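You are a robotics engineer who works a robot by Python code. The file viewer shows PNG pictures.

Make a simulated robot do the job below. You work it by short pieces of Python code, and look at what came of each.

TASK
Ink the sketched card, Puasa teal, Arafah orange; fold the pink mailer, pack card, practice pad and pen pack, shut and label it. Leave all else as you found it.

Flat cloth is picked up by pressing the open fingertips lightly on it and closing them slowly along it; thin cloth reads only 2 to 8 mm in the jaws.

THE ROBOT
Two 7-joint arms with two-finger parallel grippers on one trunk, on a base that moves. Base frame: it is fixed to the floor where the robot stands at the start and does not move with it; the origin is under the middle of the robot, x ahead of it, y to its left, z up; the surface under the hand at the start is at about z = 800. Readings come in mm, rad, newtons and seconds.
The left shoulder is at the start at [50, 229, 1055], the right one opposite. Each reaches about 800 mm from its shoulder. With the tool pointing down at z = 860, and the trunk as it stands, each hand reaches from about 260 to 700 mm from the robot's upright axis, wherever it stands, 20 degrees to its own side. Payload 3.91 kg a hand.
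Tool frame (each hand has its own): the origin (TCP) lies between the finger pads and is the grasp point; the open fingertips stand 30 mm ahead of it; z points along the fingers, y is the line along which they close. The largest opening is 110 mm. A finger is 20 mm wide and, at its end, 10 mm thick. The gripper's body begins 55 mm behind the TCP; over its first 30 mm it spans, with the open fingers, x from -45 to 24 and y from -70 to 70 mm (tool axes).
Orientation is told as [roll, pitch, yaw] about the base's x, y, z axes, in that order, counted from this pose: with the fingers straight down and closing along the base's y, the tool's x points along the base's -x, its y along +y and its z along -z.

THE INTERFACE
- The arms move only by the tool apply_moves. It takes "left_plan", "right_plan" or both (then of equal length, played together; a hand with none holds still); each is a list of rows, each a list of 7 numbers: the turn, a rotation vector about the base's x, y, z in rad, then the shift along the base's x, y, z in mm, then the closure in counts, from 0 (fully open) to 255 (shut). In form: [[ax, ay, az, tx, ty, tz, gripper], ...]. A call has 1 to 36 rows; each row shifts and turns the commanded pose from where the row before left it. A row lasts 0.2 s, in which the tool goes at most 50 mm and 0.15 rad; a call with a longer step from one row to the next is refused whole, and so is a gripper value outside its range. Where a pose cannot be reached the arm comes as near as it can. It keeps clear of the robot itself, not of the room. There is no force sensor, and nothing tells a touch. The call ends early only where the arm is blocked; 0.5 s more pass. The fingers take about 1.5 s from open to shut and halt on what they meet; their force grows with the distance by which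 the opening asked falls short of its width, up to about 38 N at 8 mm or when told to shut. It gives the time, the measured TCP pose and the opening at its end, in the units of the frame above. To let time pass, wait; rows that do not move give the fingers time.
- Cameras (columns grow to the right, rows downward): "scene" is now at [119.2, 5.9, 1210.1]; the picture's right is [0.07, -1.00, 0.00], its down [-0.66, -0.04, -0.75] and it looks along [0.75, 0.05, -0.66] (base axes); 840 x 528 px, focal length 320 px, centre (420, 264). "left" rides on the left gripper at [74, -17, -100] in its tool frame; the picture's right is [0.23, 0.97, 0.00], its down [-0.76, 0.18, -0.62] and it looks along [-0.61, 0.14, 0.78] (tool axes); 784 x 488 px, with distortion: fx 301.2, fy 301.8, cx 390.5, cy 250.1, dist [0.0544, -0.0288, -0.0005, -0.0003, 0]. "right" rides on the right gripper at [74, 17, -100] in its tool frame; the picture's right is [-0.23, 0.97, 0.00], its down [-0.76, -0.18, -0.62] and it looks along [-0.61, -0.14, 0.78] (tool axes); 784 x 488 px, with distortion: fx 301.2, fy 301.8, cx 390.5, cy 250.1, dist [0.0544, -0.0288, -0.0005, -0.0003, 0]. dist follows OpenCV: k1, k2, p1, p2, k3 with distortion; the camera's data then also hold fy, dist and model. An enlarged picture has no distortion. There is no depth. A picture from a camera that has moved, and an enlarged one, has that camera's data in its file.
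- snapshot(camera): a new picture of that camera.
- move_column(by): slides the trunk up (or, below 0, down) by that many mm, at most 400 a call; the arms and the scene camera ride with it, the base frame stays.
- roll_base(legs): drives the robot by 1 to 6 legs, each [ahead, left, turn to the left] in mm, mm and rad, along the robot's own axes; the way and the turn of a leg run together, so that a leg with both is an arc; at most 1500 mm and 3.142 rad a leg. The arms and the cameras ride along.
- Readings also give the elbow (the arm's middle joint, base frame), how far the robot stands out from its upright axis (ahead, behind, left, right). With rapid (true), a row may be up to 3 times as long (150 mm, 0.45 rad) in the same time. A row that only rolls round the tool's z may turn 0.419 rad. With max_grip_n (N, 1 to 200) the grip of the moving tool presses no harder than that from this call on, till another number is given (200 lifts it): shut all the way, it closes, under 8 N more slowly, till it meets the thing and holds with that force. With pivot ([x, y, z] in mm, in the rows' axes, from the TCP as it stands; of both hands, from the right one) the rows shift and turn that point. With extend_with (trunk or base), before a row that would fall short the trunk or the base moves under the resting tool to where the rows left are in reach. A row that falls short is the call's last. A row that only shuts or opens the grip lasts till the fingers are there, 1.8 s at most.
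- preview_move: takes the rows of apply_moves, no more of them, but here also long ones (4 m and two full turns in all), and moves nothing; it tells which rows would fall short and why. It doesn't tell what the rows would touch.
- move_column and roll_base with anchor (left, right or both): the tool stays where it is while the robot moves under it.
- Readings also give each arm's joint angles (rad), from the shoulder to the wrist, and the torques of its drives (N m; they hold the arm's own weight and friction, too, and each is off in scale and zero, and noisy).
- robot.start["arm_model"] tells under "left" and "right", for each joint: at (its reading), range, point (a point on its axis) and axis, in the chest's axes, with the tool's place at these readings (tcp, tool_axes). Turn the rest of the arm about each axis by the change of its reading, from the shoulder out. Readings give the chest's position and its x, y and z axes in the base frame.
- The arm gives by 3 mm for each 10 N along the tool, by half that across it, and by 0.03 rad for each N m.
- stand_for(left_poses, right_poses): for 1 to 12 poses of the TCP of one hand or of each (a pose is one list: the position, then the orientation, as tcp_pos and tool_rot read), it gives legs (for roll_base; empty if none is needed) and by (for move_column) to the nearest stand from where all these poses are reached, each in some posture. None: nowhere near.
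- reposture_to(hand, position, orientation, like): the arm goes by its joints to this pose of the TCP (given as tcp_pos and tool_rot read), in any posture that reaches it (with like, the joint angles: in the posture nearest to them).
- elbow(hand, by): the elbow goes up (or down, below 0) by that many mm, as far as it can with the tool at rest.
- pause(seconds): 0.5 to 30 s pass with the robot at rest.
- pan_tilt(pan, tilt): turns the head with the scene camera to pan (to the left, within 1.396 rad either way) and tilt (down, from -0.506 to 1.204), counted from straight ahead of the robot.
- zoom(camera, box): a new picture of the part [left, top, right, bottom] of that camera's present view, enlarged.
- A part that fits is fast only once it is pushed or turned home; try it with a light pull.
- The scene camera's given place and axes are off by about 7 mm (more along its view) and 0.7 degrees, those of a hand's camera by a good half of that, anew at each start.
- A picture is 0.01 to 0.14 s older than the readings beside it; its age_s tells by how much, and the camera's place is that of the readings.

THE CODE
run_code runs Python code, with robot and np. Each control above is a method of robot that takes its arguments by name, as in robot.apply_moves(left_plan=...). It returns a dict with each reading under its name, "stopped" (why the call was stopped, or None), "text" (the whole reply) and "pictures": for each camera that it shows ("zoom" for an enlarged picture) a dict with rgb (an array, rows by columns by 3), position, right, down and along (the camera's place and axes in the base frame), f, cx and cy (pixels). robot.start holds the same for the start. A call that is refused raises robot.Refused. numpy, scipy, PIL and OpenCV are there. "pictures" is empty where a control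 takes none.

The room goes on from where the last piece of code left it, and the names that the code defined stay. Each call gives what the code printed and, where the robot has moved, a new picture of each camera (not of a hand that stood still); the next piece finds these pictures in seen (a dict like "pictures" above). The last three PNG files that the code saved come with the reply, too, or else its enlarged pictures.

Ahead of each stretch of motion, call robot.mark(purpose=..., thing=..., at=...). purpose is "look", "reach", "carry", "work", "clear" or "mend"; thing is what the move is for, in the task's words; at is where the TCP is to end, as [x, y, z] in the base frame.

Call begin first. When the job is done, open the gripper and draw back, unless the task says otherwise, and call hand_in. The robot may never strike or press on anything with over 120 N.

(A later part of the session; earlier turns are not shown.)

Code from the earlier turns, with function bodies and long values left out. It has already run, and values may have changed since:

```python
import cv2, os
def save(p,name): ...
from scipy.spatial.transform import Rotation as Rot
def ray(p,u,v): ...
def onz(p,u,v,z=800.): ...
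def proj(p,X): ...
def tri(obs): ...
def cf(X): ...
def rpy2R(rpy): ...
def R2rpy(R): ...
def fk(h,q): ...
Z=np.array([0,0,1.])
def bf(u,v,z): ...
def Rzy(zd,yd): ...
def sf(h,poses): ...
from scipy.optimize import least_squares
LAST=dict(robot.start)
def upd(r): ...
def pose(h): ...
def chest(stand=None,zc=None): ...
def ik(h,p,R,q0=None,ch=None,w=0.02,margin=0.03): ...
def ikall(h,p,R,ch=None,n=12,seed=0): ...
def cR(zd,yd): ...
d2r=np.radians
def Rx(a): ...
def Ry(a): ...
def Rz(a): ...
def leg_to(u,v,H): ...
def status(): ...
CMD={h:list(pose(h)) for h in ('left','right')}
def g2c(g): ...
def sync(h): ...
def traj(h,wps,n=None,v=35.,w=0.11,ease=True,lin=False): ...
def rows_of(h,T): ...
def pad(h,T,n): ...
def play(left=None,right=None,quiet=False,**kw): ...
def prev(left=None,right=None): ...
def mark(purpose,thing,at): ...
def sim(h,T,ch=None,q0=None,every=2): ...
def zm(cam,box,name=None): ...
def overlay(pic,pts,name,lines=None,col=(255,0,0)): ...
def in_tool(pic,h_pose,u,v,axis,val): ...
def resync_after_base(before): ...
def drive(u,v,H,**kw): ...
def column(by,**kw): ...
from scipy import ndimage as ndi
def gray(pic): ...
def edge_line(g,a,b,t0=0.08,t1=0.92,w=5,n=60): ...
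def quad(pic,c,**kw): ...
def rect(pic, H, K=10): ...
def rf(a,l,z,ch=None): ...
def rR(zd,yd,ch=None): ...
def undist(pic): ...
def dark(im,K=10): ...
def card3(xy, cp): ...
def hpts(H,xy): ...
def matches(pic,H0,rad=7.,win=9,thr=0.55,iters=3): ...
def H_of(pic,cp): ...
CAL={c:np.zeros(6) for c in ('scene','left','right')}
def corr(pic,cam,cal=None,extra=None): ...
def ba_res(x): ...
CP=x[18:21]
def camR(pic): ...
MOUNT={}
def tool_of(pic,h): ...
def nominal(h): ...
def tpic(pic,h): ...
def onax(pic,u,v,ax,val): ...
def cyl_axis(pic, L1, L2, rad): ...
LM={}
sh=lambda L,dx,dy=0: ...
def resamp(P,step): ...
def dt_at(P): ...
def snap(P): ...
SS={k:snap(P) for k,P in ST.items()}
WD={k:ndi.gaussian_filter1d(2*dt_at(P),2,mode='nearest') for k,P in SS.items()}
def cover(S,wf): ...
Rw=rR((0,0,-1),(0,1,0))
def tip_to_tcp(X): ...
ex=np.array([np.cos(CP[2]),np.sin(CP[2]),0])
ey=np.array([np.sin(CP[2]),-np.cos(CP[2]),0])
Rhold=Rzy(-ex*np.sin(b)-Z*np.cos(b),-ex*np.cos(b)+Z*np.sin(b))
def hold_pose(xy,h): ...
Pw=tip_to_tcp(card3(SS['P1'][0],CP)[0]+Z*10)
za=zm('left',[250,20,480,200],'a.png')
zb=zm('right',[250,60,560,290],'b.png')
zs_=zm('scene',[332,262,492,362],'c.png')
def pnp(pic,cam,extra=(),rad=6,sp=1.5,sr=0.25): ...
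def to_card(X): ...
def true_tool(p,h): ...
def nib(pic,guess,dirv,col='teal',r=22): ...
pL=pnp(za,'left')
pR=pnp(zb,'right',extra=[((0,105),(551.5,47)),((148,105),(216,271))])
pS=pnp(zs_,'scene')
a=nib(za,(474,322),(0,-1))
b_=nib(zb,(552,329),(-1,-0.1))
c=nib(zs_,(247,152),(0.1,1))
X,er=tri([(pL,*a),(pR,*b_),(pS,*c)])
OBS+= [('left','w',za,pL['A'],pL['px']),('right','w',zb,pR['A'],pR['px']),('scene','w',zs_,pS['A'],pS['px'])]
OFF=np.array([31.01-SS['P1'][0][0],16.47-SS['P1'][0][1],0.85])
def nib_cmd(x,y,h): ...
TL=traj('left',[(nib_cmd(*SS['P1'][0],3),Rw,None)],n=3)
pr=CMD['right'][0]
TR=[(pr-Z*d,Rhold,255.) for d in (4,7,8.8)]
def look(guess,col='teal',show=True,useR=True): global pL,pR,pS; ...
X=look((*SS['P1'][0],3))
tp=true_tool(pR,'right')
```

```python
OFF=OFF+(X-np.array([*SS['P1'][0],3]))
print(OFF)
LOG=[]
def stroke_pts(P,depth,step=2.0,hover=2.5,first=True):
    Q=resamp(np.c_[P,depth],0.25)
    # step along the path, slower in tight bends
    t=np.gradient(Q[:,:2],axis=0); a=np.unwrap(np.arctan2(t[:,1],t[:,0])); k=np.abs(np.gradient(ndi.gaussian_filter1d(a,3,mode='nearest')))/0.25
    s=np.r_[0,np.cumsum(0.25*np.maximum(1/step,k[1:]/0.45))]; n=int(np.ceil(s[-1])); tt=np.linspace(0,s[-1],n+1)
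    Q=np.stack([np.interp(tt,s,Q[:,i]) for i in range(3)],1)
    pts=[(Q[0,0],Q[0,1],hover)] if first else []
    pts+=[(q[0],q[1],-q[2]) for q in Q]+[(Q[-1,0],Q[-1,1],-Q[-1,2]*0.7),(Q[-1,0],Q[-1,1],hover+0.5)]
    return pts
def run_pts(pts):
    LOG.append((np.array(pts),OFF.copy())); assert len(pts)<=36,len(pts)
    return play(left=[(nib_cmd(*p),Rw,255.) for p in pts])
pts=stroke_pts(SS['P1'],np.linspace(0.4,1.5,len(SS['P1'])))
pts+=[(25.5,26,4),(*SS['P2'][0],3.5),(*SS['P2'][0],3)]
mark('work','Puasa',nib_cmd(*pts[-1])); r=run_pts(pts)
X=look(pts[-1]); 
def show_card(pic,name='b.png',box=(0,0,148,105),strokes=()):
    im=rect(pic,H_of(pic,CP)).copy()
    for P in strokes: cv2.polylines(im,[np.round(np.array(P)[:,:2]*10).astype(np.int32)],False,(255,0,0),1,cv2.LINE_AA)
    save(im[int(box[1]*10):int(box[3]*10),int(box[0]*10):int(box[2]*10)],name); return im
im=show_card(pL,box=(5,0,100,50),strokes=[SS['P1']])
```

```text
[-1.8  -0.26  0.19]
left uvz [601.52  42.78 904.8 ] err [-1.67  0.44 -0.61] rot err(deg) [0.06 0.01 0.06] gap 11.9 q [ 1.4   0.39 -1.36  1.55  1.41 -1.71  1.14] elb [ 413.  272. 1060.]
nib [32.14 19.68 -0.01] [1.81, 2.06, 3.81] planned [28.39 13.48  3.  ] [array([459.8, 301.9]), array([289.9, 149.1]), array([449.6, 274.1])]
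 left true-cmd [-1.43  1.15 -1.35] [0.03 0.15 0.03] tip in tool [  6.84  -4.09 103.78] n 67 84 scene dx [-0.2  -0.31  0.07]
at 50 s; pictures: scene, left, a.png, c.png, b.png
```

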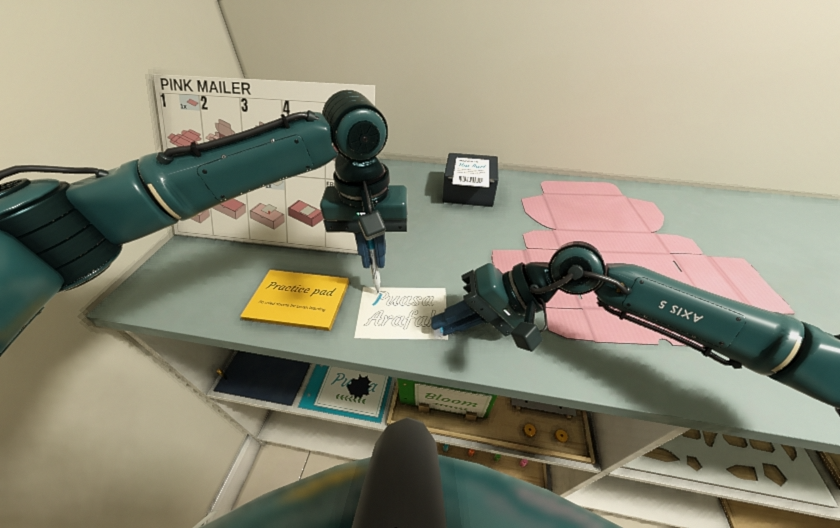

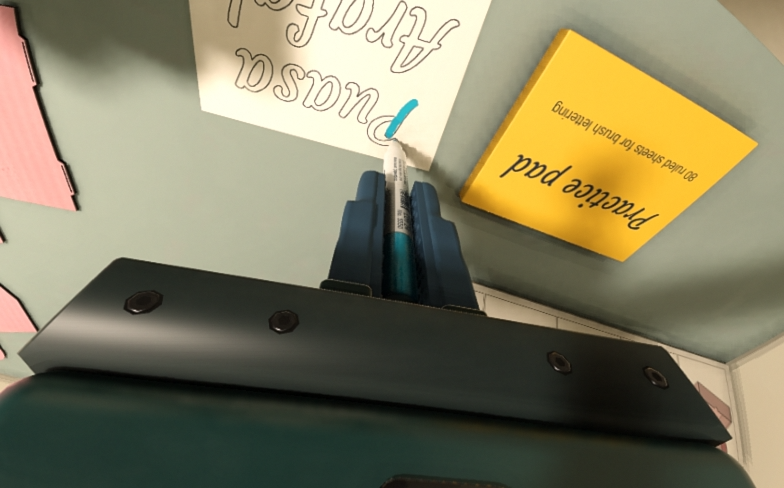

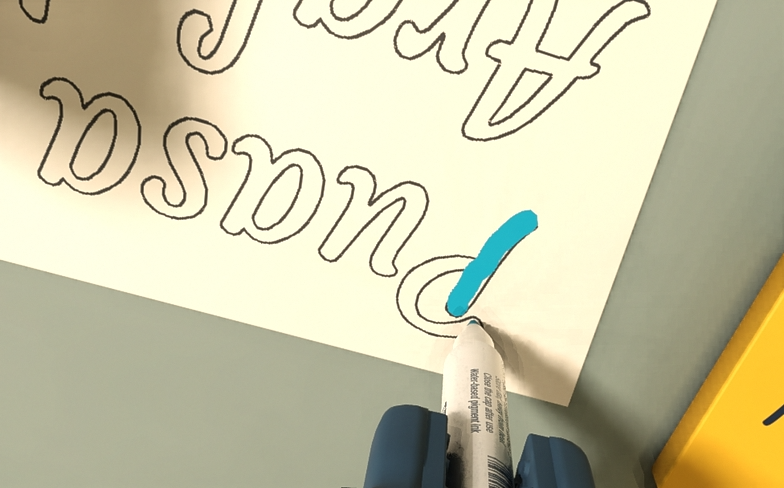

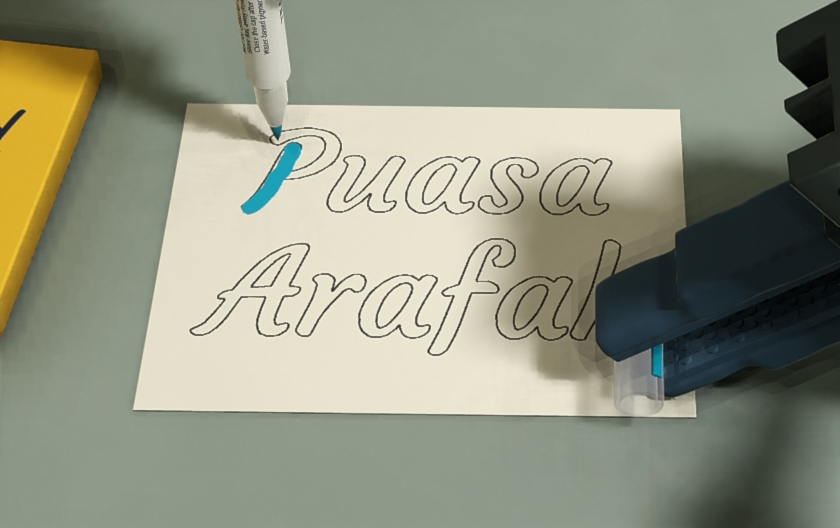

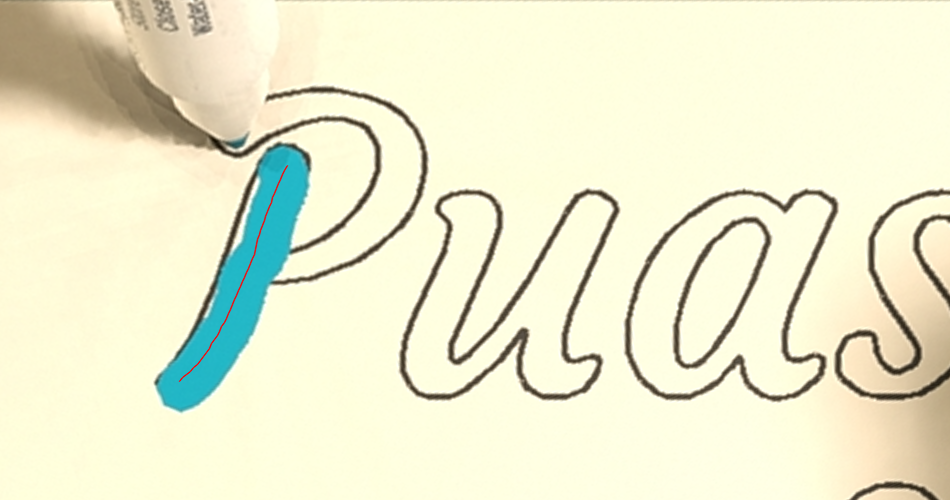

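```python
TIPT=np.array([2.44,-1.09,101.08])
Bc=np.stack([ex,ey,Z],0)
def jac(q,h='left',tip=TIPT):
    c,C=chest(); a,B,pts,axs=fk(h,q); t=a+B@tip
    return np.vstack([Bc@C@np.cross(axs,t-pts).T,Bc@C@axs.T])
q=np.array(LAST['left_joint angles']); J=jac(q); print(J.round(2))
Jp=np.linalg.pinv(J*np.r_[1,1,1,300,300,300][:,None])
print((Jp[:,:3]*1000).round(2))
def nib_now(): 
    tp=true_tool(pL,'left'); return to_card(tp[0]+tp[1]@TIPT)
print(nib_now(),pts[-1])
def inkmask(pic,col='teal'):
    im=rect(pic,H_of(pic,CP)).astype(float)
    s=(im[...,2]-im[...,0])/(im.sum(2)+1) if col=='teal' else (im[...,0]-im[...,2])/(im.sum(2)+1)
    return s>(0.12 if col=='teal' else 0.25)
def cross_sections(M,P,step=4):
    t=np.gradient(P,axis=0);t/=np.linalg.norm(t,axis=1)[:,None];n=np.c_[-t[:,1],t[:,0]];out=[]
    s=np.arange(-5,5.01,.05)
    for i in range(0,len(P),step):
        c=P[i]+s[:,None]*n[i]; v=ndi.map_coordinates(M.astype(float),[c[:,1]*10,c[:,0]*10],order=1)>.5
        lab,_=ndi.label(v); k=lab[80:121]; k=k[k>0]
        if len(k)==0: out.append((i,np.nan,0,*n[i])); continue
        ss=s[lab==np.bincount(k).argmax()]; out.append((i,ss.mean(),np.ptp(ss),*n[i]))
    return np.array(out)
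M=inkmask(pL); print(cross_sections(M,SS['P1']))
```

```text
[[  -8.3  -481.65  200.97  167.    128.38  260.49    2.39]
 [-300.72 -148.49 -145.36  203.83  258.27 -129.9    -1.18]
 [ 431.61  -28.57  312.37   51.53    2.78   -0.01   -0.  ]
 [   1.     -0.      0.4     0.19   -0.89    0.45   -0.  ]
 [  -0.03   -0.17    0.9     0.09    0.44    0.89   -0.  ]
 [   0.      0.98    0.16   -0.98   -0.14    0.      1.  ]]
[[ 0.21 -0.54  1.57]
 [-2.81  1.56 -0.11]
 [-0.27  0.1   0.99]
 [-1.64  4.75  0.11]
 [-0.23  0.26  1.4 ]
 [ 0.01 -0.41 -1.67]
 [ 1.18  3.12  0.24]]
[29.02 15.35  2.69] (np.float64(28.38763791766142), np.float64(13.480915115118995), 3)
[[ 0.    0.1   4.8  -0.9  -0.44]
 [ 4.   -0.38  5.25 -0.91 -0.41]
 [ 8.   -0.6   4.7  -0.94 -0.35]
 [12.   -0.68  4.75 -0.94 -0.35]
 [16.   -0.93  4.85 -0.96 -0.27]
 [20.   -0.5   5.1  -0.95 -0.32]
 [24.    0.05  5.1  -0.91 -0.42]
 [28.   -0.28  4.95 -0.92 -0.39]
 [32.   -0.58  4.75 -0.91 -0.42]
 [36.   -0.4   5.   -0.87 -0.49]
 [40.   -0.33  5.05 -0.83 -0.56]
 [44.   -0.45  5.1  -0.76 -0.65]
 [48.   -0.55  4.9  -0.65 -0.76]]
at 50 s; pictures: none, as the robot has not moved
```

```python
def look2(plan,show=True):
    global pL
    zl=zm('left',[250,20,480,200],'a.png' if show else None); pL=pnp(zl,'left'); X=nib_now()
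    p,R=pose('left'); Xr=to_card(p+R@TIPT)
    print('nib',X,'err',X-np.array(plan),'by reading',Xr-np.array(plan),'q',LAST['left_joint angles'],'n',pL['n'],round(pL['rms'],2))
    return X
look2(pts[-1],False)
r=upd(robot.pause(seconds=1.5))
X=look2(pts[-1],False)
```

```text
nib [29.03 15.35  2.7 ] err [ 0.64  1.87 -0.3 ] by reading [1.3  1.97 0.42] q [1.396, 0.386, -1.363, 1.55, 1.405, -1.707, 1.14] n 67 0.15
nib [28.92 15.47  2.5 ] err [ 0.53  1.99 -0.5 ] by reading [1.26 2.23 0.32] q [1.395, 0.387, -1.363, 1.552, 1.405, -1.707, 1.141] n 68 0.19
at 51 s; pictures: scene, 227_zoom.png, 229_zoom.png
```

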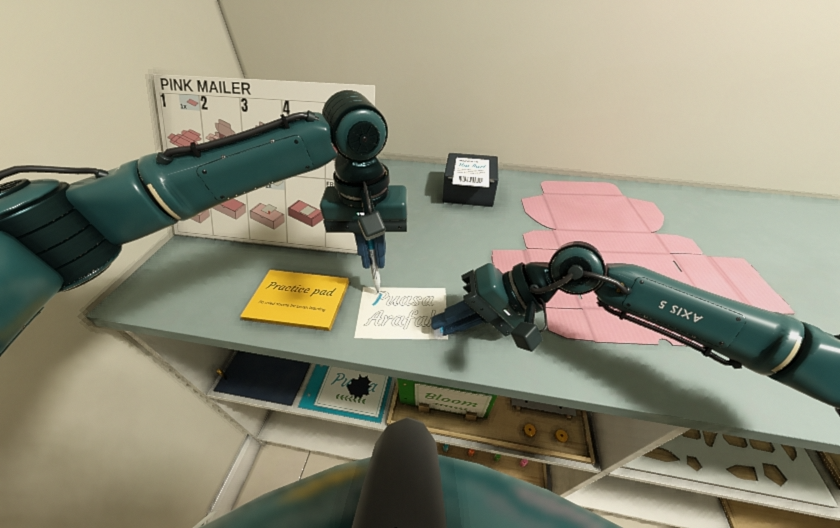

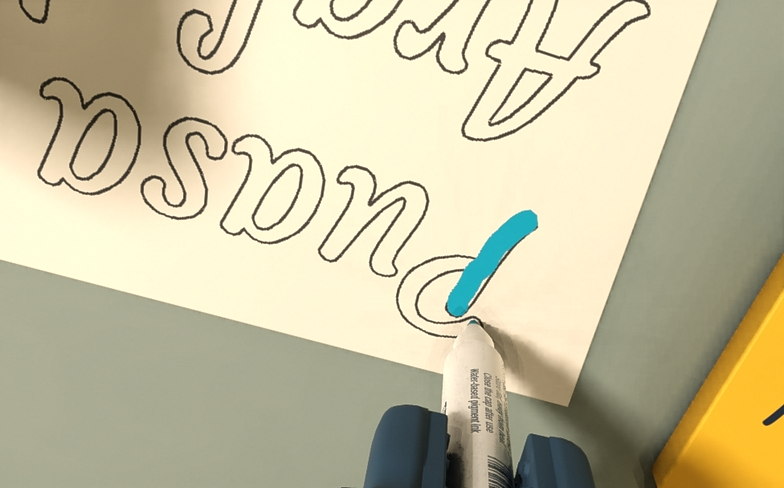

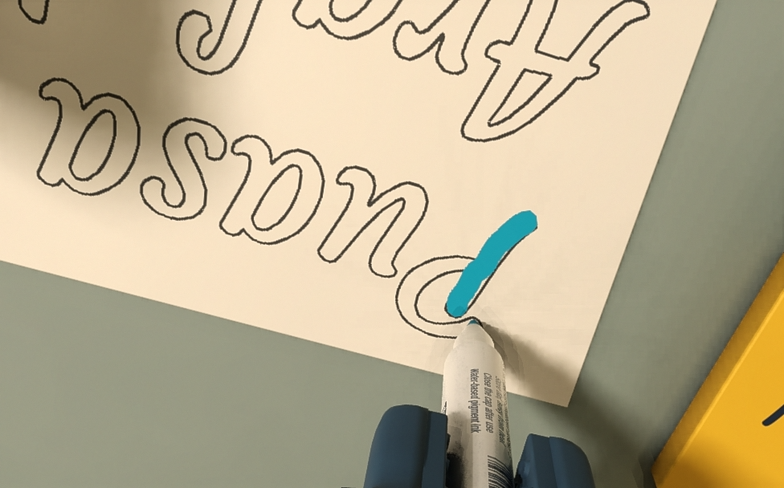

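```python
HY=dict(c=np.array([0.45,1.2]),h=np.array([0.2,0.7]))
def comp(pts):
    P=np.array(pts,float); Q=P.copy(); s=np.array(HY.get('s',[1.,-1.]))
    for i in range(len(P)):
        d=(P[min(i+1,len(P)-1),:2]-P[max(i-1,0),:2])/2
        s=np.clip(s+d/0.5,-1,1)
        Q[i,:2]-=HY['c']-HY['h']*s
    HY['s']=s; return [tuple(q) for q in Q]
def depth_for(k,lo=-0.25,hi=0.35): return lo+(hi-lo)*np.clip((WD[k]-2.3)/(4.2-2.3),0,1)
pts=stroke_pts(SS['P2'],depth_for('P2'),first=False)
pts+=[(42,23,4),(*SS['u1'][0],3)]
HY['s']=[1,-1]; cp_=comp(pts); print(len(pts))
mark('work','Puasa',nib_cmd(*pts[-1])); r=run_pts(cp_)
X=look2(cp_[-1]); print('vs wanted',X-pts[-1]); im=show_card(pL,box=(5,0,100,50),strokes=[SS['P2']])
cs_=cross_sections(inkmask(pL),SS['P2']); print(np.c_[cs_,depth_for('P2')[::4]])
```

```text
26
left uvz [601.3   21.16 905.9 ] err [0.14 1.44 0.49] rot err(deg) [0.1  0.08 0.17] gap 11.9 q [ 1.39  0.33 -1.36  1.53  1.4  -1.72  1.18] elb [ 425.  259. 1055.]
nib [50.76 19.96  3.16] err [0.34 0.97 0.16] by reading [0.5  0.13 1.52] q [1.391, 0.33, -1.358, 1.534, 1.395, -1.717, 1.178] n 73 0.12
vs wanted [ 0.09 -0.93  0.16]
[[ 0.    0.37  4.85  0.59  0.81  0.18]
 [ 4.    0.27  5.05  0.48  0.88  0.21]
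 [ 8.   -0.35  5.    0.32  0.95  0.11]
 [12.   -0.8   4.9   0.29  0.96  0.01]
 [16.   -0.83  4.75  0.13  0.99 -0.07]
 [20.   -0.78  4.55 -0.    1.   -0.11]
 [24.    0.77  3.05 -0.15  0.99 -0.16]
 [28.     nan  0.   -0.38  0.93 -0.16]
 [32.     nan  0.   -0.68  0.73 -0.  ]
 [36.     nan  0.   -0.88  0.48  0.22]
 [40.    1.82  2.05 -0.99  0.12  0.35]
 [44.    0.07  4.85 -0.98 -0.18  0.35]
 [48.    0.07  4.95 -0.91 -0.41  0.35]
 [52.    0.07  4.95 -0.81 -0.59  0.27]
 [56.   -0.13  5.05 -0.7  -0.72  0.14]
 [60.   -0.23  4.95 -0.61 -0.79  0.06]
 [64.   -0.03  4.85 -0.45 -0.9  -0.03]
 [68.    0.32  4.75 -0.35 -0.94 -0.09]
 [72.    0.5   4.9  -0.26 -0.97 -0.12]
 [76.    1.27  7.45 -0.05 -1.   -0.12]
 [80.   -0.   10.    0.11 -0.99  0.05]]
at 57 s; pictures: scene, left, a.png, b.png
```

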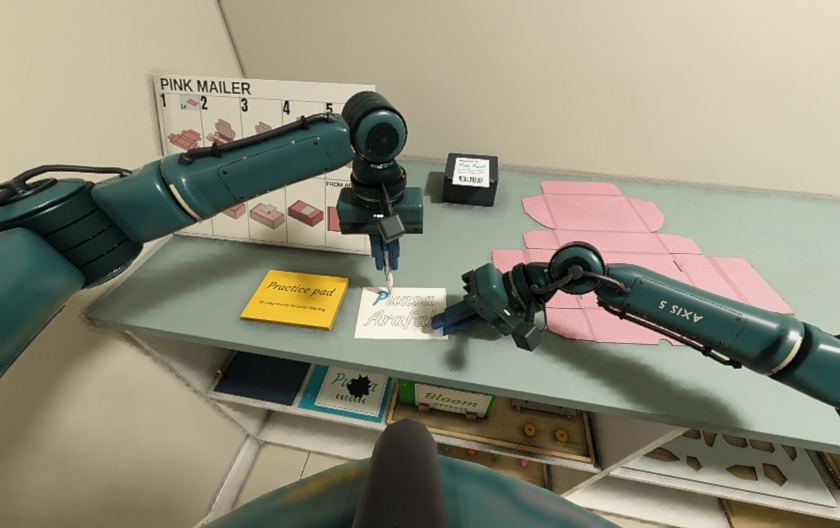

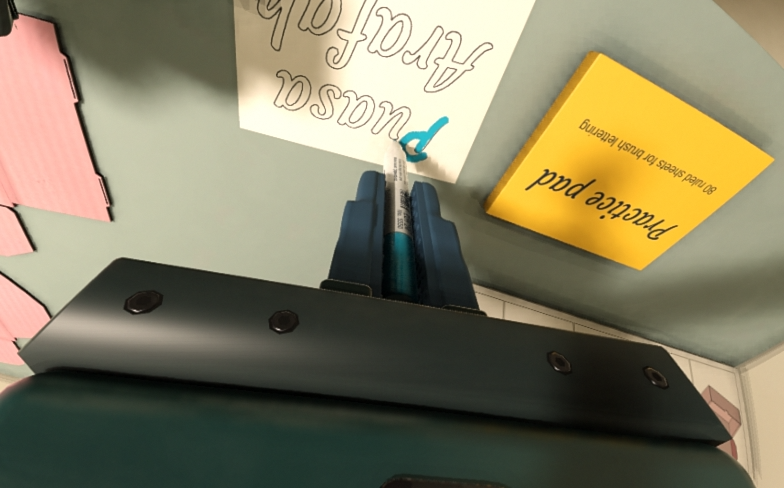

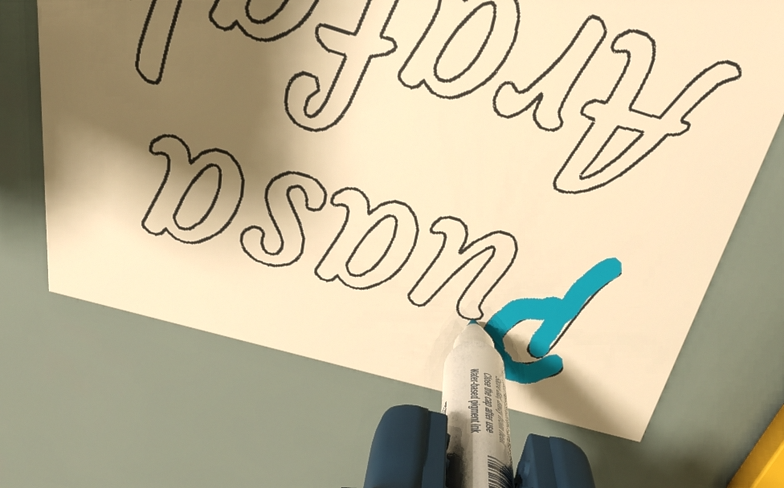

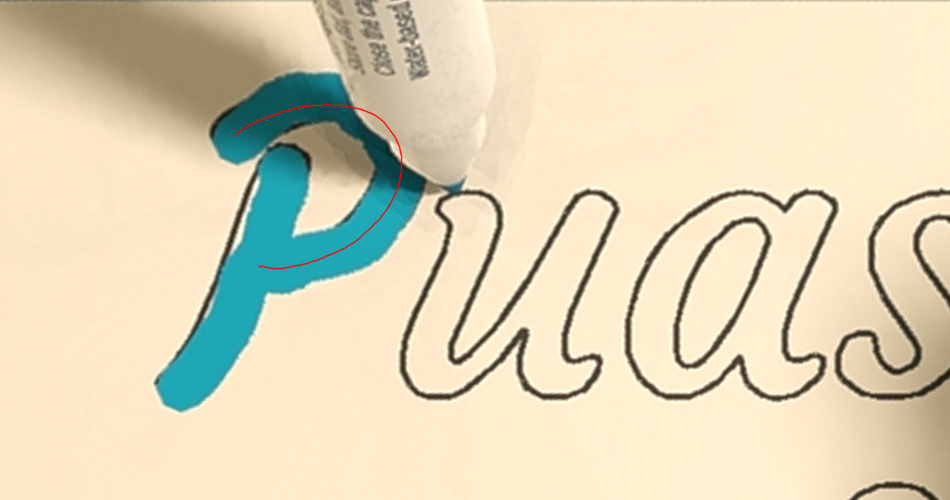

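```python
HY.update(c=np.array([0.35,0.85]),h=np.array([0.1,0.25]))
dp=depth_for('u1',-1.1,-0.3)
pts=stroke_pts(SS['u1'],dp,first=False)
pts+=[(*SS['u2'][0],3)]
cp_=comp(pts); print(len(pts))
r=run_pts(cp_)
X=look2(cp_[-1]); print('vs wanted',X-pts[-1]); im=show_card(pL,box=(5,0,100,50),strokes=[SS['u1']])
cs_=cross_sections(inkmask(pL),SS['u1']); print(np.c_[cs_,dp[::4]])
```

```text
26
left uvz [601.78   7.31 905.5 ] err [-0.51  1.23  0.09] rot err(deg) [0. 0. 0.] gap 11.9 q [ 1.4   0.29 -1.37  1.51  1.39 -1.71  1.2 ] elb [ 428.  249. 1059.]
nib [64.7  21.51  2.72] err [ 0.62  1.53 -0.28] by reading [0.8  0.7  1.12] q [1.395, 0.293, -1.37, 1.513, 1.393, -1.709, 1.196] n 83 0.23
vs wanted [ 0.37  0.43 -0.28]
[[ 0.   -0.43  2.45 -0.15  0.99 -0.74]
 [ 4.    0.05  5.3  -0.89  0.45 -0.3 ]
 [ 8.   -0.13  4.95 -0.96 -0.29 -0.3 ]
 [12.    0.1   5.3  -0.92 -0.38 -0.34]
 [16.    0.8   4.8  -0.91 -0.41 -0.34]
 [20.    1.02  4.65 -0.91 -0.4  -0.3 ]
 [24.    0.7   5.1  -0.91 -0.42 -0.3 ]
 [28.    0.02  4.95 -0.92 -0.38 -0.3 ]
 [32.   -0.08  5.15 -0.99 -0.17 -0.3 ]
 [36.   -0.2   5.3  -0.88  0.47 -0.3 ]
 [40.   -1.3   7.4  -0.2   0.98 -0.62]
 [44.   -1.55  6.9   0.48  0.88 -1.06]
 [48.   -0.23  2.85  0.67  0.74 -1.1 ]
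 [52.   -0.15  2.7   0.75  0.66 -1.1 ]
 [56.     nan  0.    0.79  0.61 -1.1 ]
 [60.   -0.3   3.8   0.62  0.79 -0.95]
 [64.   -0.33  4.65  0.62  0.79 -0.43]
 [68.   -0.18  4.85  0.84  0.54 -0.3 ]]
at 62 s; pictures: scene, left, a.png, b.png
```

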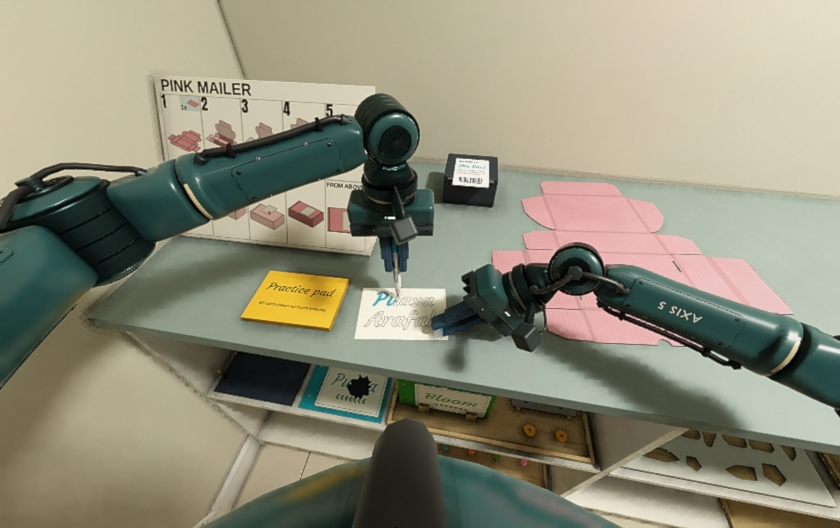

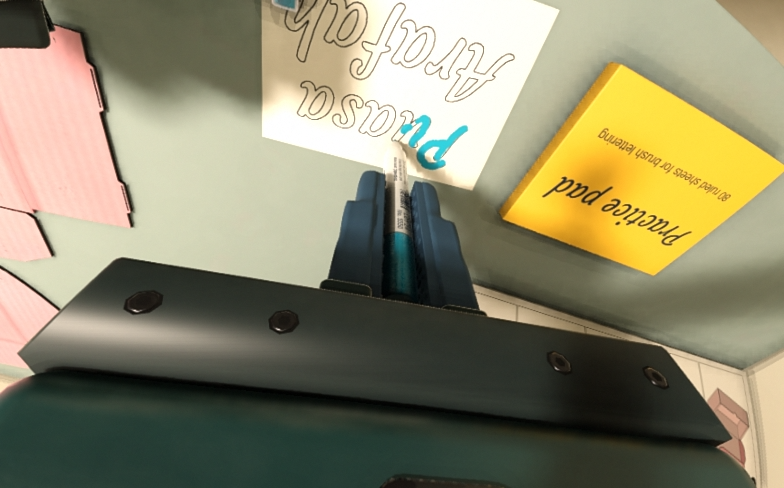

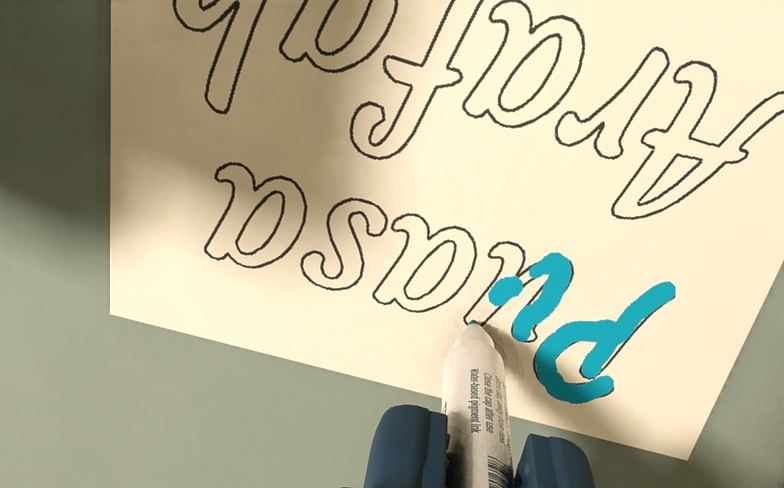

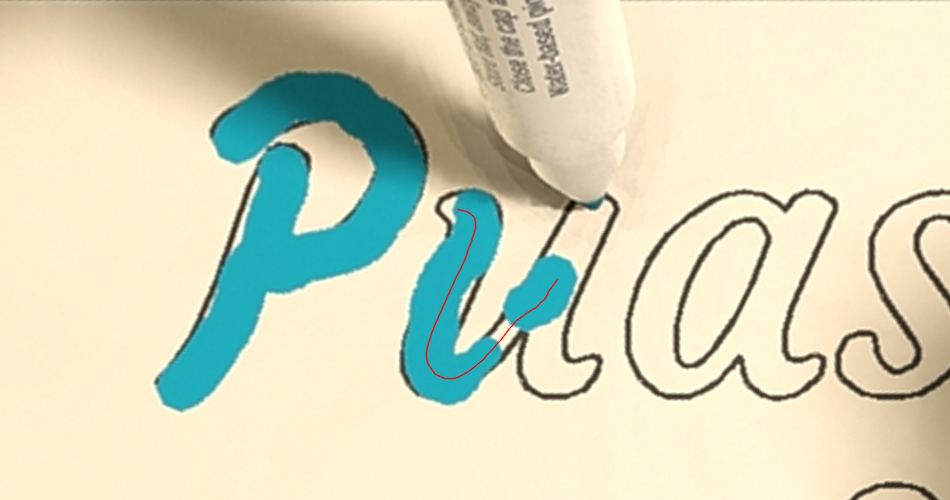

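```python
HY.update(c=np.array([0.35,0.9]),h=np.array([0.1,0.3]))
LO,HI=-0.78,-0.35
dp=depth_for('u2',LO,HI)
pts=stroke_pts(SS['u2'],dp,first=False)
link=SS['u1'][49:60]
pts+=stroke_pts(link,np.full(len(link),-0.7))
pts+=[(72,25,4),(*SS['a1b'][0],3)]
cp_=comp(pts); print(len(pts))
r=run_pts(cp_)
X=look2(cp_[-1]); print('vs wanted',X-pts[-1]); im=show_card(pL,box=(15,0,110,50),strokes=[SS['u2']])
cs_=cross_sections(inkmask(pL),SS['u2']); print(np.c_[cs_,dp[::4]])
```

```text
25
left uvz [604.14 -12.8  906.3 ] err [0.23 0.3  0.89] rot err(deg) [ 0.11  0.02 -0.  ] gap 11.9 q [ 1.39  0.24 -1.37  1.47  1.38 -1.71  1.21] elb [ 433.  232. 1056.]
nib [83.81 21.42  2.72] err [ 0.53  0.08 -0.28] by reading [1.63 0.12 1.92] q [1.393, 0.236, -1.367, 1.473, 1.381, -1.714, 1.21] n 82 0.25
vs wanted [ 0.28 -1.12 -0.28]
[[ 0.    0.3   4.9  -0.89 -0.46 -0.48]
 [ 4.    0.85  4.9  -0.9  -0.44 -0.4 ]
 [ 8.    0.8   4.6  -0.91 -0.42 -0.38]
 [12.    0.42  5.25 -0.9  -0.43 -0.36]
 [16.    0.3   5.4  -0.9  -0.44 -0.35]
 [20.    0.57  6.15 -0.93 -0.38 -0.35]
 [24.    1.07  7.85 -1.   -0.09 -0.37]
 [28.    1.27  7.45 -0.99 -0.14 -0.44]
 [32.   -1.25  7.3  -1.    0.1  -0.35]
 [36.   -0.73  5.45 -0.5   0.87 -0.39]
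 [40.   -1.65  6.7   0.21  0.98 -0.66]]
at 68 s; pictures: scene, left, a.png, b.png
```

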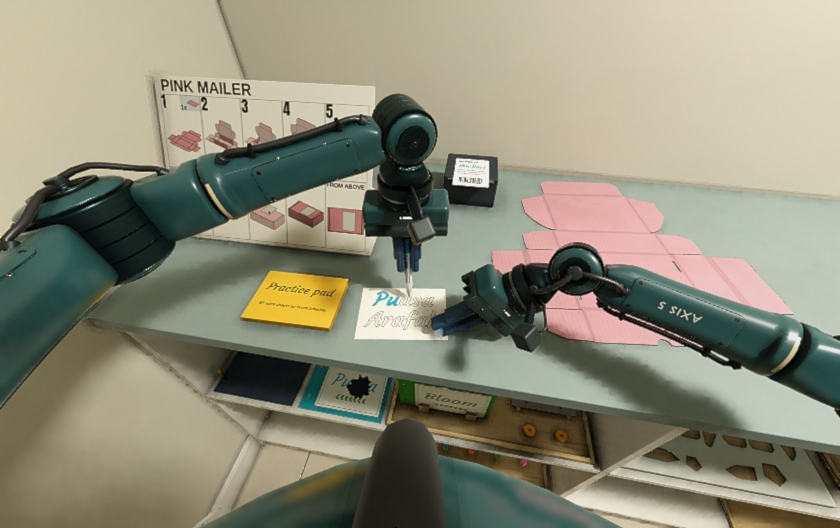

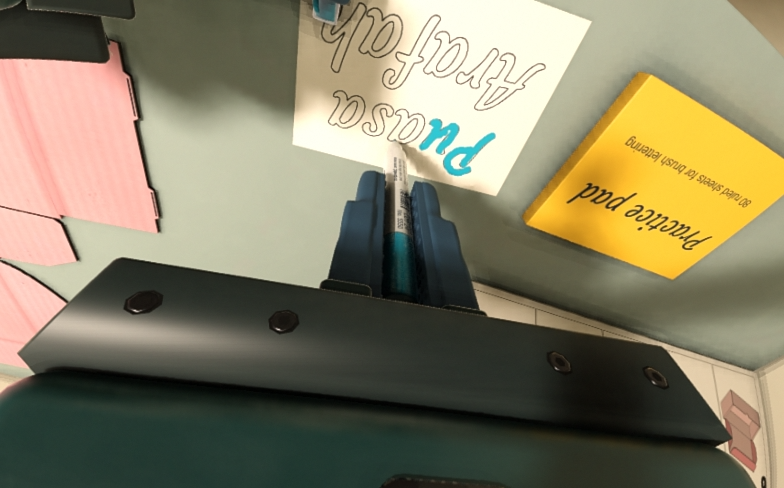

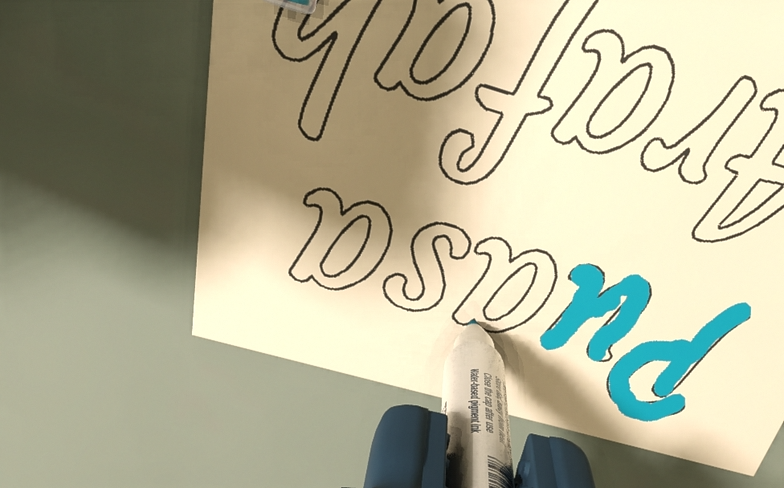

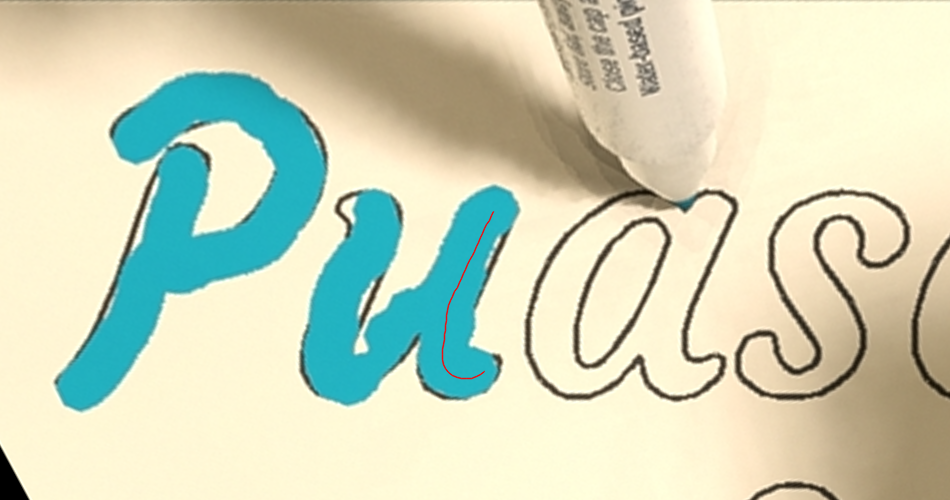

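```python
HY.update(c=np.array([0.3,0.55]),h=np.array([0.0,0.3]))
def ink(names,nxt,extra=()):
    pts=[]
    for i,k in enumerate(names):
        pts+=stroke_pts(SS[k],depth_for(k,LO,HI),first=i>0)
    pts+=list(extra)
    if nxt is not None:
        a=np.array(pts[-1][:2]); b=SS[nxt][0]
        if np.linalg.norm(b-a)>14: pts.append((*((a+b)/2),3.8))
        pts.append((*b,3))
    cp_=comp(pts)
    # split only while the nib is in the air
    while cp_:
        n=len(cp_) if len(cp_)<=36 else max(i+1 for i in range(36) if cp_[i][2]>2)
        last=cp_[n-1]; r=run_pts(cp_[:n]); cp_=cp_[n:]
    return last
LO,HI=-0.82,-0.4
last=ink(['a1b'],'a1s'); X=look2(last,False)
im=show_card(pL,'a.png',box=(40,0,135,50),strokes=[SS['a1b']]); print(cross_sections(inkmask(pL),SS['a1b'])[:,:3].T)
```

```text
left uvz [603.41 -14.73 904.1 ] err [-2.02  0.8  -1.31] rot err(deg) [-0.02  0.11 -0.  ] gap 11.9 q [ 1.4   0.23 -1.38  1.47  1.39 -1.71  1.21] elb [ 434.  232. 1060.]
nib [85.53 21.64  2.04] err [-0.38  1.43 -0.96] by reading [ 1.    2.46 -0.27] q [1.4, 0.23, -1.375, 1.468, 1.389, -1.707, 1.211] n 78 0.24
[[ 0.    4.    8.   12.   16.   20.   24.   28.   32.   36.   40.   44.   48.   52.   56.   60.   64.   68.   72.   76.  ]
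 [ 0.57 -0.38 -0.33 -0.5  -0.18 -0.78 -0.95 -0.73 -0.3  -0.05  0.05 -0.03  0.12  0.02 -0.13 -0.68 -0.98 -0.63 -0.55 -0.58]
 [ 3.85  3.25  4.15  4.3   3.75  2.55  3.5   4.75  5.2   5.    5.    5.15  5.05  5.15  5.15  4.75  4.95  4.95  4.7   4.55]]
at 73 s; pictures: scene, a.png
```

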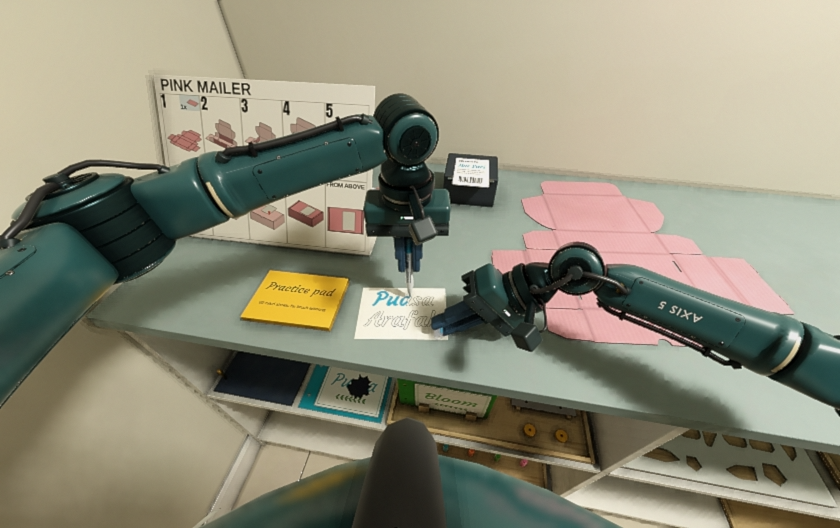

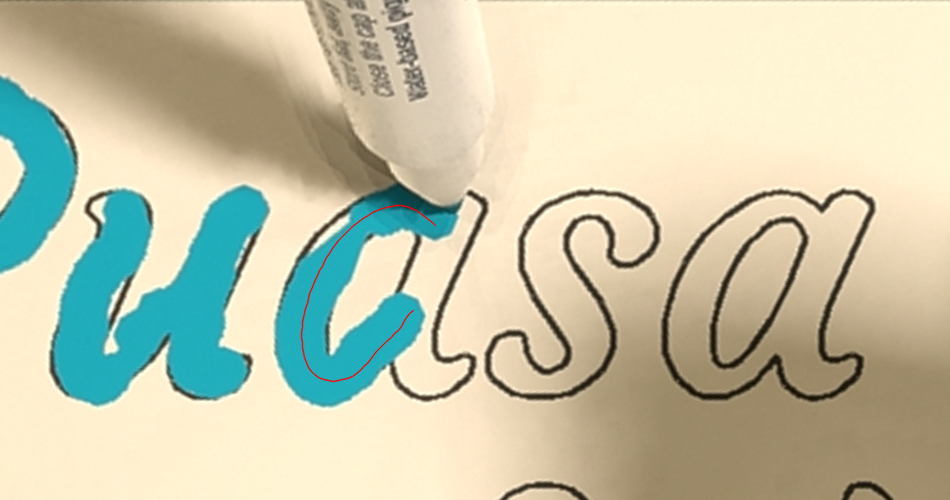

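```python
def widen(P,amt):
    t=np.gradient(P,axis=0);t/=np.linalg.norm(t,axis=1)[:,None]; a=np.unwrap(np.arctan2(t[:,1],t[:,0]))
    k=ndi.gaussian_filter1d(np.gradient(a)/0.5,6,mode='nearest'); n=np.c_[-t[:,1],t[:,0]]
    return P-n*(amt*np.tanh(k/0.06))[:,None]
SS0=dict(SS)
for k in SS:
    SS[k]=widen(SS0[k],0.4 if k.endswith('b') else 0.2)
_sp=stroke_pts
def stroke_pts(P,depth,step=2.0,hover=3.3,first=True): return _sp(P,depth,step,hover,first)
def ink(names,nxt,extra=()):
    pts=[]
    for i,k in enumerate(names):
        pts+=stroke_pts(SS[k],depth_for(k,LO,HI),first=i>0)
    pts+=list(extra)
    if nxt is not None:
        a=np.array(pts[-1][:2]); b=SS[nxt][0] if isinstance(nxt,str) else np.array(nxt)
        if np.linalg.norm(b-a)>14: pts.append((*((a+b)/2),4.5))
        pts.append((*b,3.6))
    cp_=comp(pts)
    while cp_:
        n=len(cp_) if len(cp_)<=36 else max(i+1 for i in range(36) if cp_[i][2]>2)
        last=cp_[n-1]; r=run_pts(cp_[:n]); cp_=cp_[n:]
    return last
last=ink(['a1s'],'s'); X=look2(last,False)
last=ink(['s'],'a2b'); X=look2(last,False)
im=show_card(pL,'a.png',box=(50,0,145,50),strokes=[SS0['a1s'],SS0['s']]); M=inkmask(pL); print(cross_sections(M,SS0['a1s'])[:,:3].T); print(cross_sections(M,SS0['s'])[:,:3].T)
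```

```text
left uvz [603.86 -31.5  906.  ] err [-0.74  1.35 -0.01] rot err(deg) [0. 0. 0.] gap 11.9 q [ 1.4   0.18 -1.37  1.44  1.38 -1.71  1.23] elb [ 438.  216. 1059.]
nib [102.96  24.62   3.23] err [ 0.06  0.91 -0.37] by reading [0.65 0.92 1.02] q [1.4, 0.182, -1.374, 1.44, 1.382, -1.712, 1.232] n 73 0.23
left uvz [609.78 -49.62 905.5 ] err [-0.07  1.92 -0.51] rot err(deg) [ 0.11  0.02 -0.  ] gap 11.9 q [ 1.42  0.12 -1.39  1.38  1.39 -1.7   1.23] elb [ 445.  199. 1060.]
nib [122.31  21.96   3.21] err [ 0.14  0.55 -0.39] by reading [-0.02  0.17  0.52] q [1.421, 0.12, -1.388, 1.377, 1.391, -1.703, 1.234] n 58 0.19
[[ 0.    4.    8.   12.   16.   20.   24.   28.   32.   36.   40.  ]
 [ 1.87  1.35  0.3   0.15 -0.35  0.02  0.5   1.2   0.02  0.05 -0.35]
 [ 5.65  7.3   5.2   4.8   4.    5.05  6.2   7.6   5.05  5.2   4.3 ]]
[[ 0.    4.    8.   12.   16.   20.   24.   28.   32.   36.   40.   44.   48.   52.   56.   60.   64.   68.   72.  ]
 [-0.2  -0.28 -0.15 -0.1  -0.23 -0.35 -0.3  -0.05  0.47  0.82  0.75  1.25  1.4   0.95  0.8  -0.28 -0.35 -0.05 -0.13]
 [ 4.9   4.85  4.8   4.6   4.75  4.7   4.8   5.    4.75  4.75  4.8   4.7   4.5   5.8   4.7   3.95  4.7   4.8   4.85]]
at 83 s; pictures: scene, left, a.png
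```

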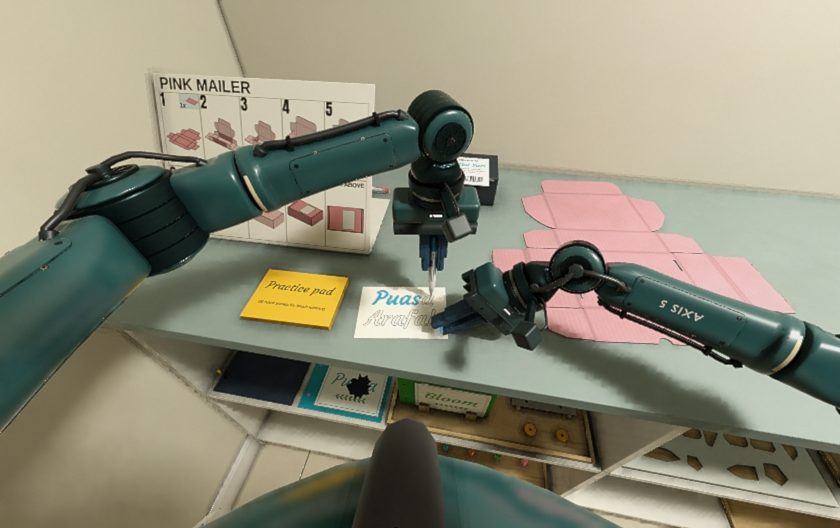

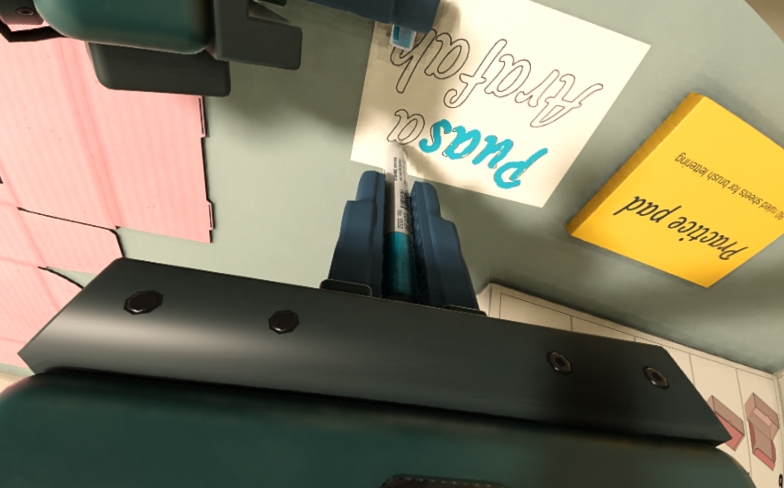

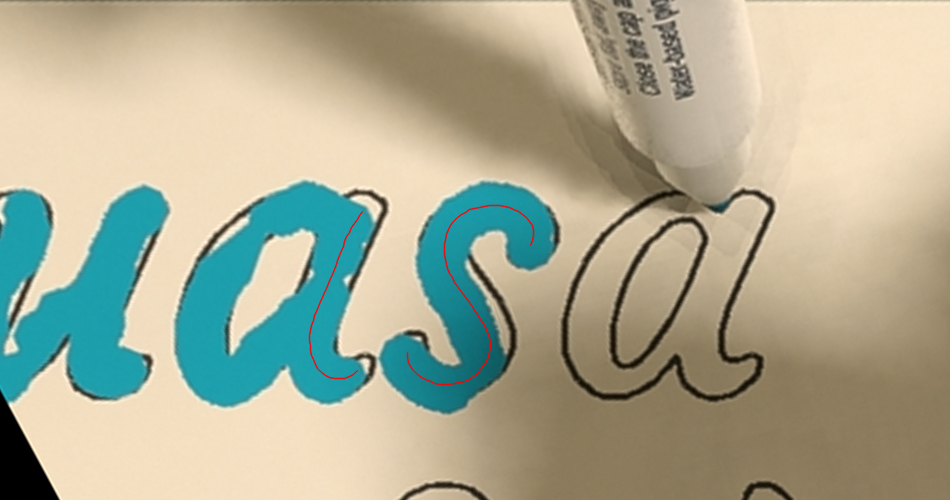

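```python
HY.update(c=np.array([0.15,0.55]),h=np.array([0.3,0.3]))
def depth_for(k,lo,hi):
    d=lo+(hi-lo)*np.clip((WD[k]-2.3)/(4.2-2.3),0,1); d[:4]+=np.array([.3,.25,.15,.05]); return d
LO,HI=-0.8,-0.3
last=ink(['a2b'],'a2s'); X=look2(last,False)
last=ink(['a2s'],None,extra=[(122,26,6),(116,12,8)]); X=look2(last,False)
zs=zm('scene',[332,270,472,358]); pS=pnp(zs,'scene')
def report(pic,names,col,name='b.png',box=(10,0,140,50)):
    M=inkmask(pic,col); W=np.any([LM[k] for k in names],0)
    im=rect(pic,H_of(pic,CP)).copy()
    cs,_=cv2.findContours(W.astype(np.uint8),cv2.RETR_LIST,cv2.CHAIN_APPROX_NONE); cv2.drawContours(im,cs,-1,(255,0,0) if col=='teal' else (0,0,255),1)
    save(im[int(box[1]*10):int(box[3]*10),int(box[0]*10):int(box[2]*10)],name)
    print({k:round((M&LM[k]).sum()/LM[k].sum(),3) for k in names})
    do=ndi.distance_transform_edt(~W)/10; near=do<6
    print('outside',[(d,round((M&near&(do>d)).sum()/100,1)) for d in (0,1,1.5,2,2.5)],'area',W.sum()/100)
    return M
M=report(pL,['P','u','a1','s','a2'],'teal','a.png'); M2=report(pS,['P','u','a1','s','a2'],'teal')
```

```text
left uvz [610.27 -53.2  904.8 ] err [-1.23  0.99 -1.21] rot err(deg) [0. 0. 0.] gap 11.9 q [ 1.42  0.11 -1.38  1.37  1.38 -1.71  1.23] elb [ 449.  196. 1063.]
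nib [125.4   21.72   3.49] err [ 0.36  1.51 -0.11] by reading [ 0.92  1.45 -0.18] q [1.415, 0.112, -1.379, 1.368, 1.382, -1.709, 1.232] n 52 0.29
left uvz [618.38 -41.57 908.8 ] err [-0.59  1.84 -1.61] rot err(deg) [-0.02  0.11 -0.  ] gap 11.9 q [ 1.42  0.13 -1.38  1.35  1.39 -1.7   1.2 ] elb [ 443.  201. 1062.]
nib [115.72  11.82   6.73] err [ 0.17  0.67 -1.27] by reading [ 0.19  0.89 -0.57] q [1.421, 0.127, -1.379, 1.346, 1.388, -1.703, 1.196] n 54 0.32
{'P': np.float64(0.36), 'u': np.float64(0.942), 'a1': np.float64(0.938), 's': np.float64(0.915), 'a2': np.float64(0.951)}
outside [(0, np.float64(292.3)), (1, np.float64(48.3)), (1.5, np.float64(14.8)), (2, np.float64(2.4)), (2.5, np.float64(0.0))] area 1050.95
{'P': np.float64(0.974), 'u': np.float64(0.963), 'a1': np.float64(0.94), 's': np.float64(0.92), 'a2': np.float64(0.954)}
outside [(0, np.float64(330.4)), (1, np.float64(45.8)), (1.5, np.float64(12.7)), (2, np.float64(1.3)), (2.5, np.float64(0.0))] area 1050.95
at 93 s; pictures: scene, left, a.png, b.png
```

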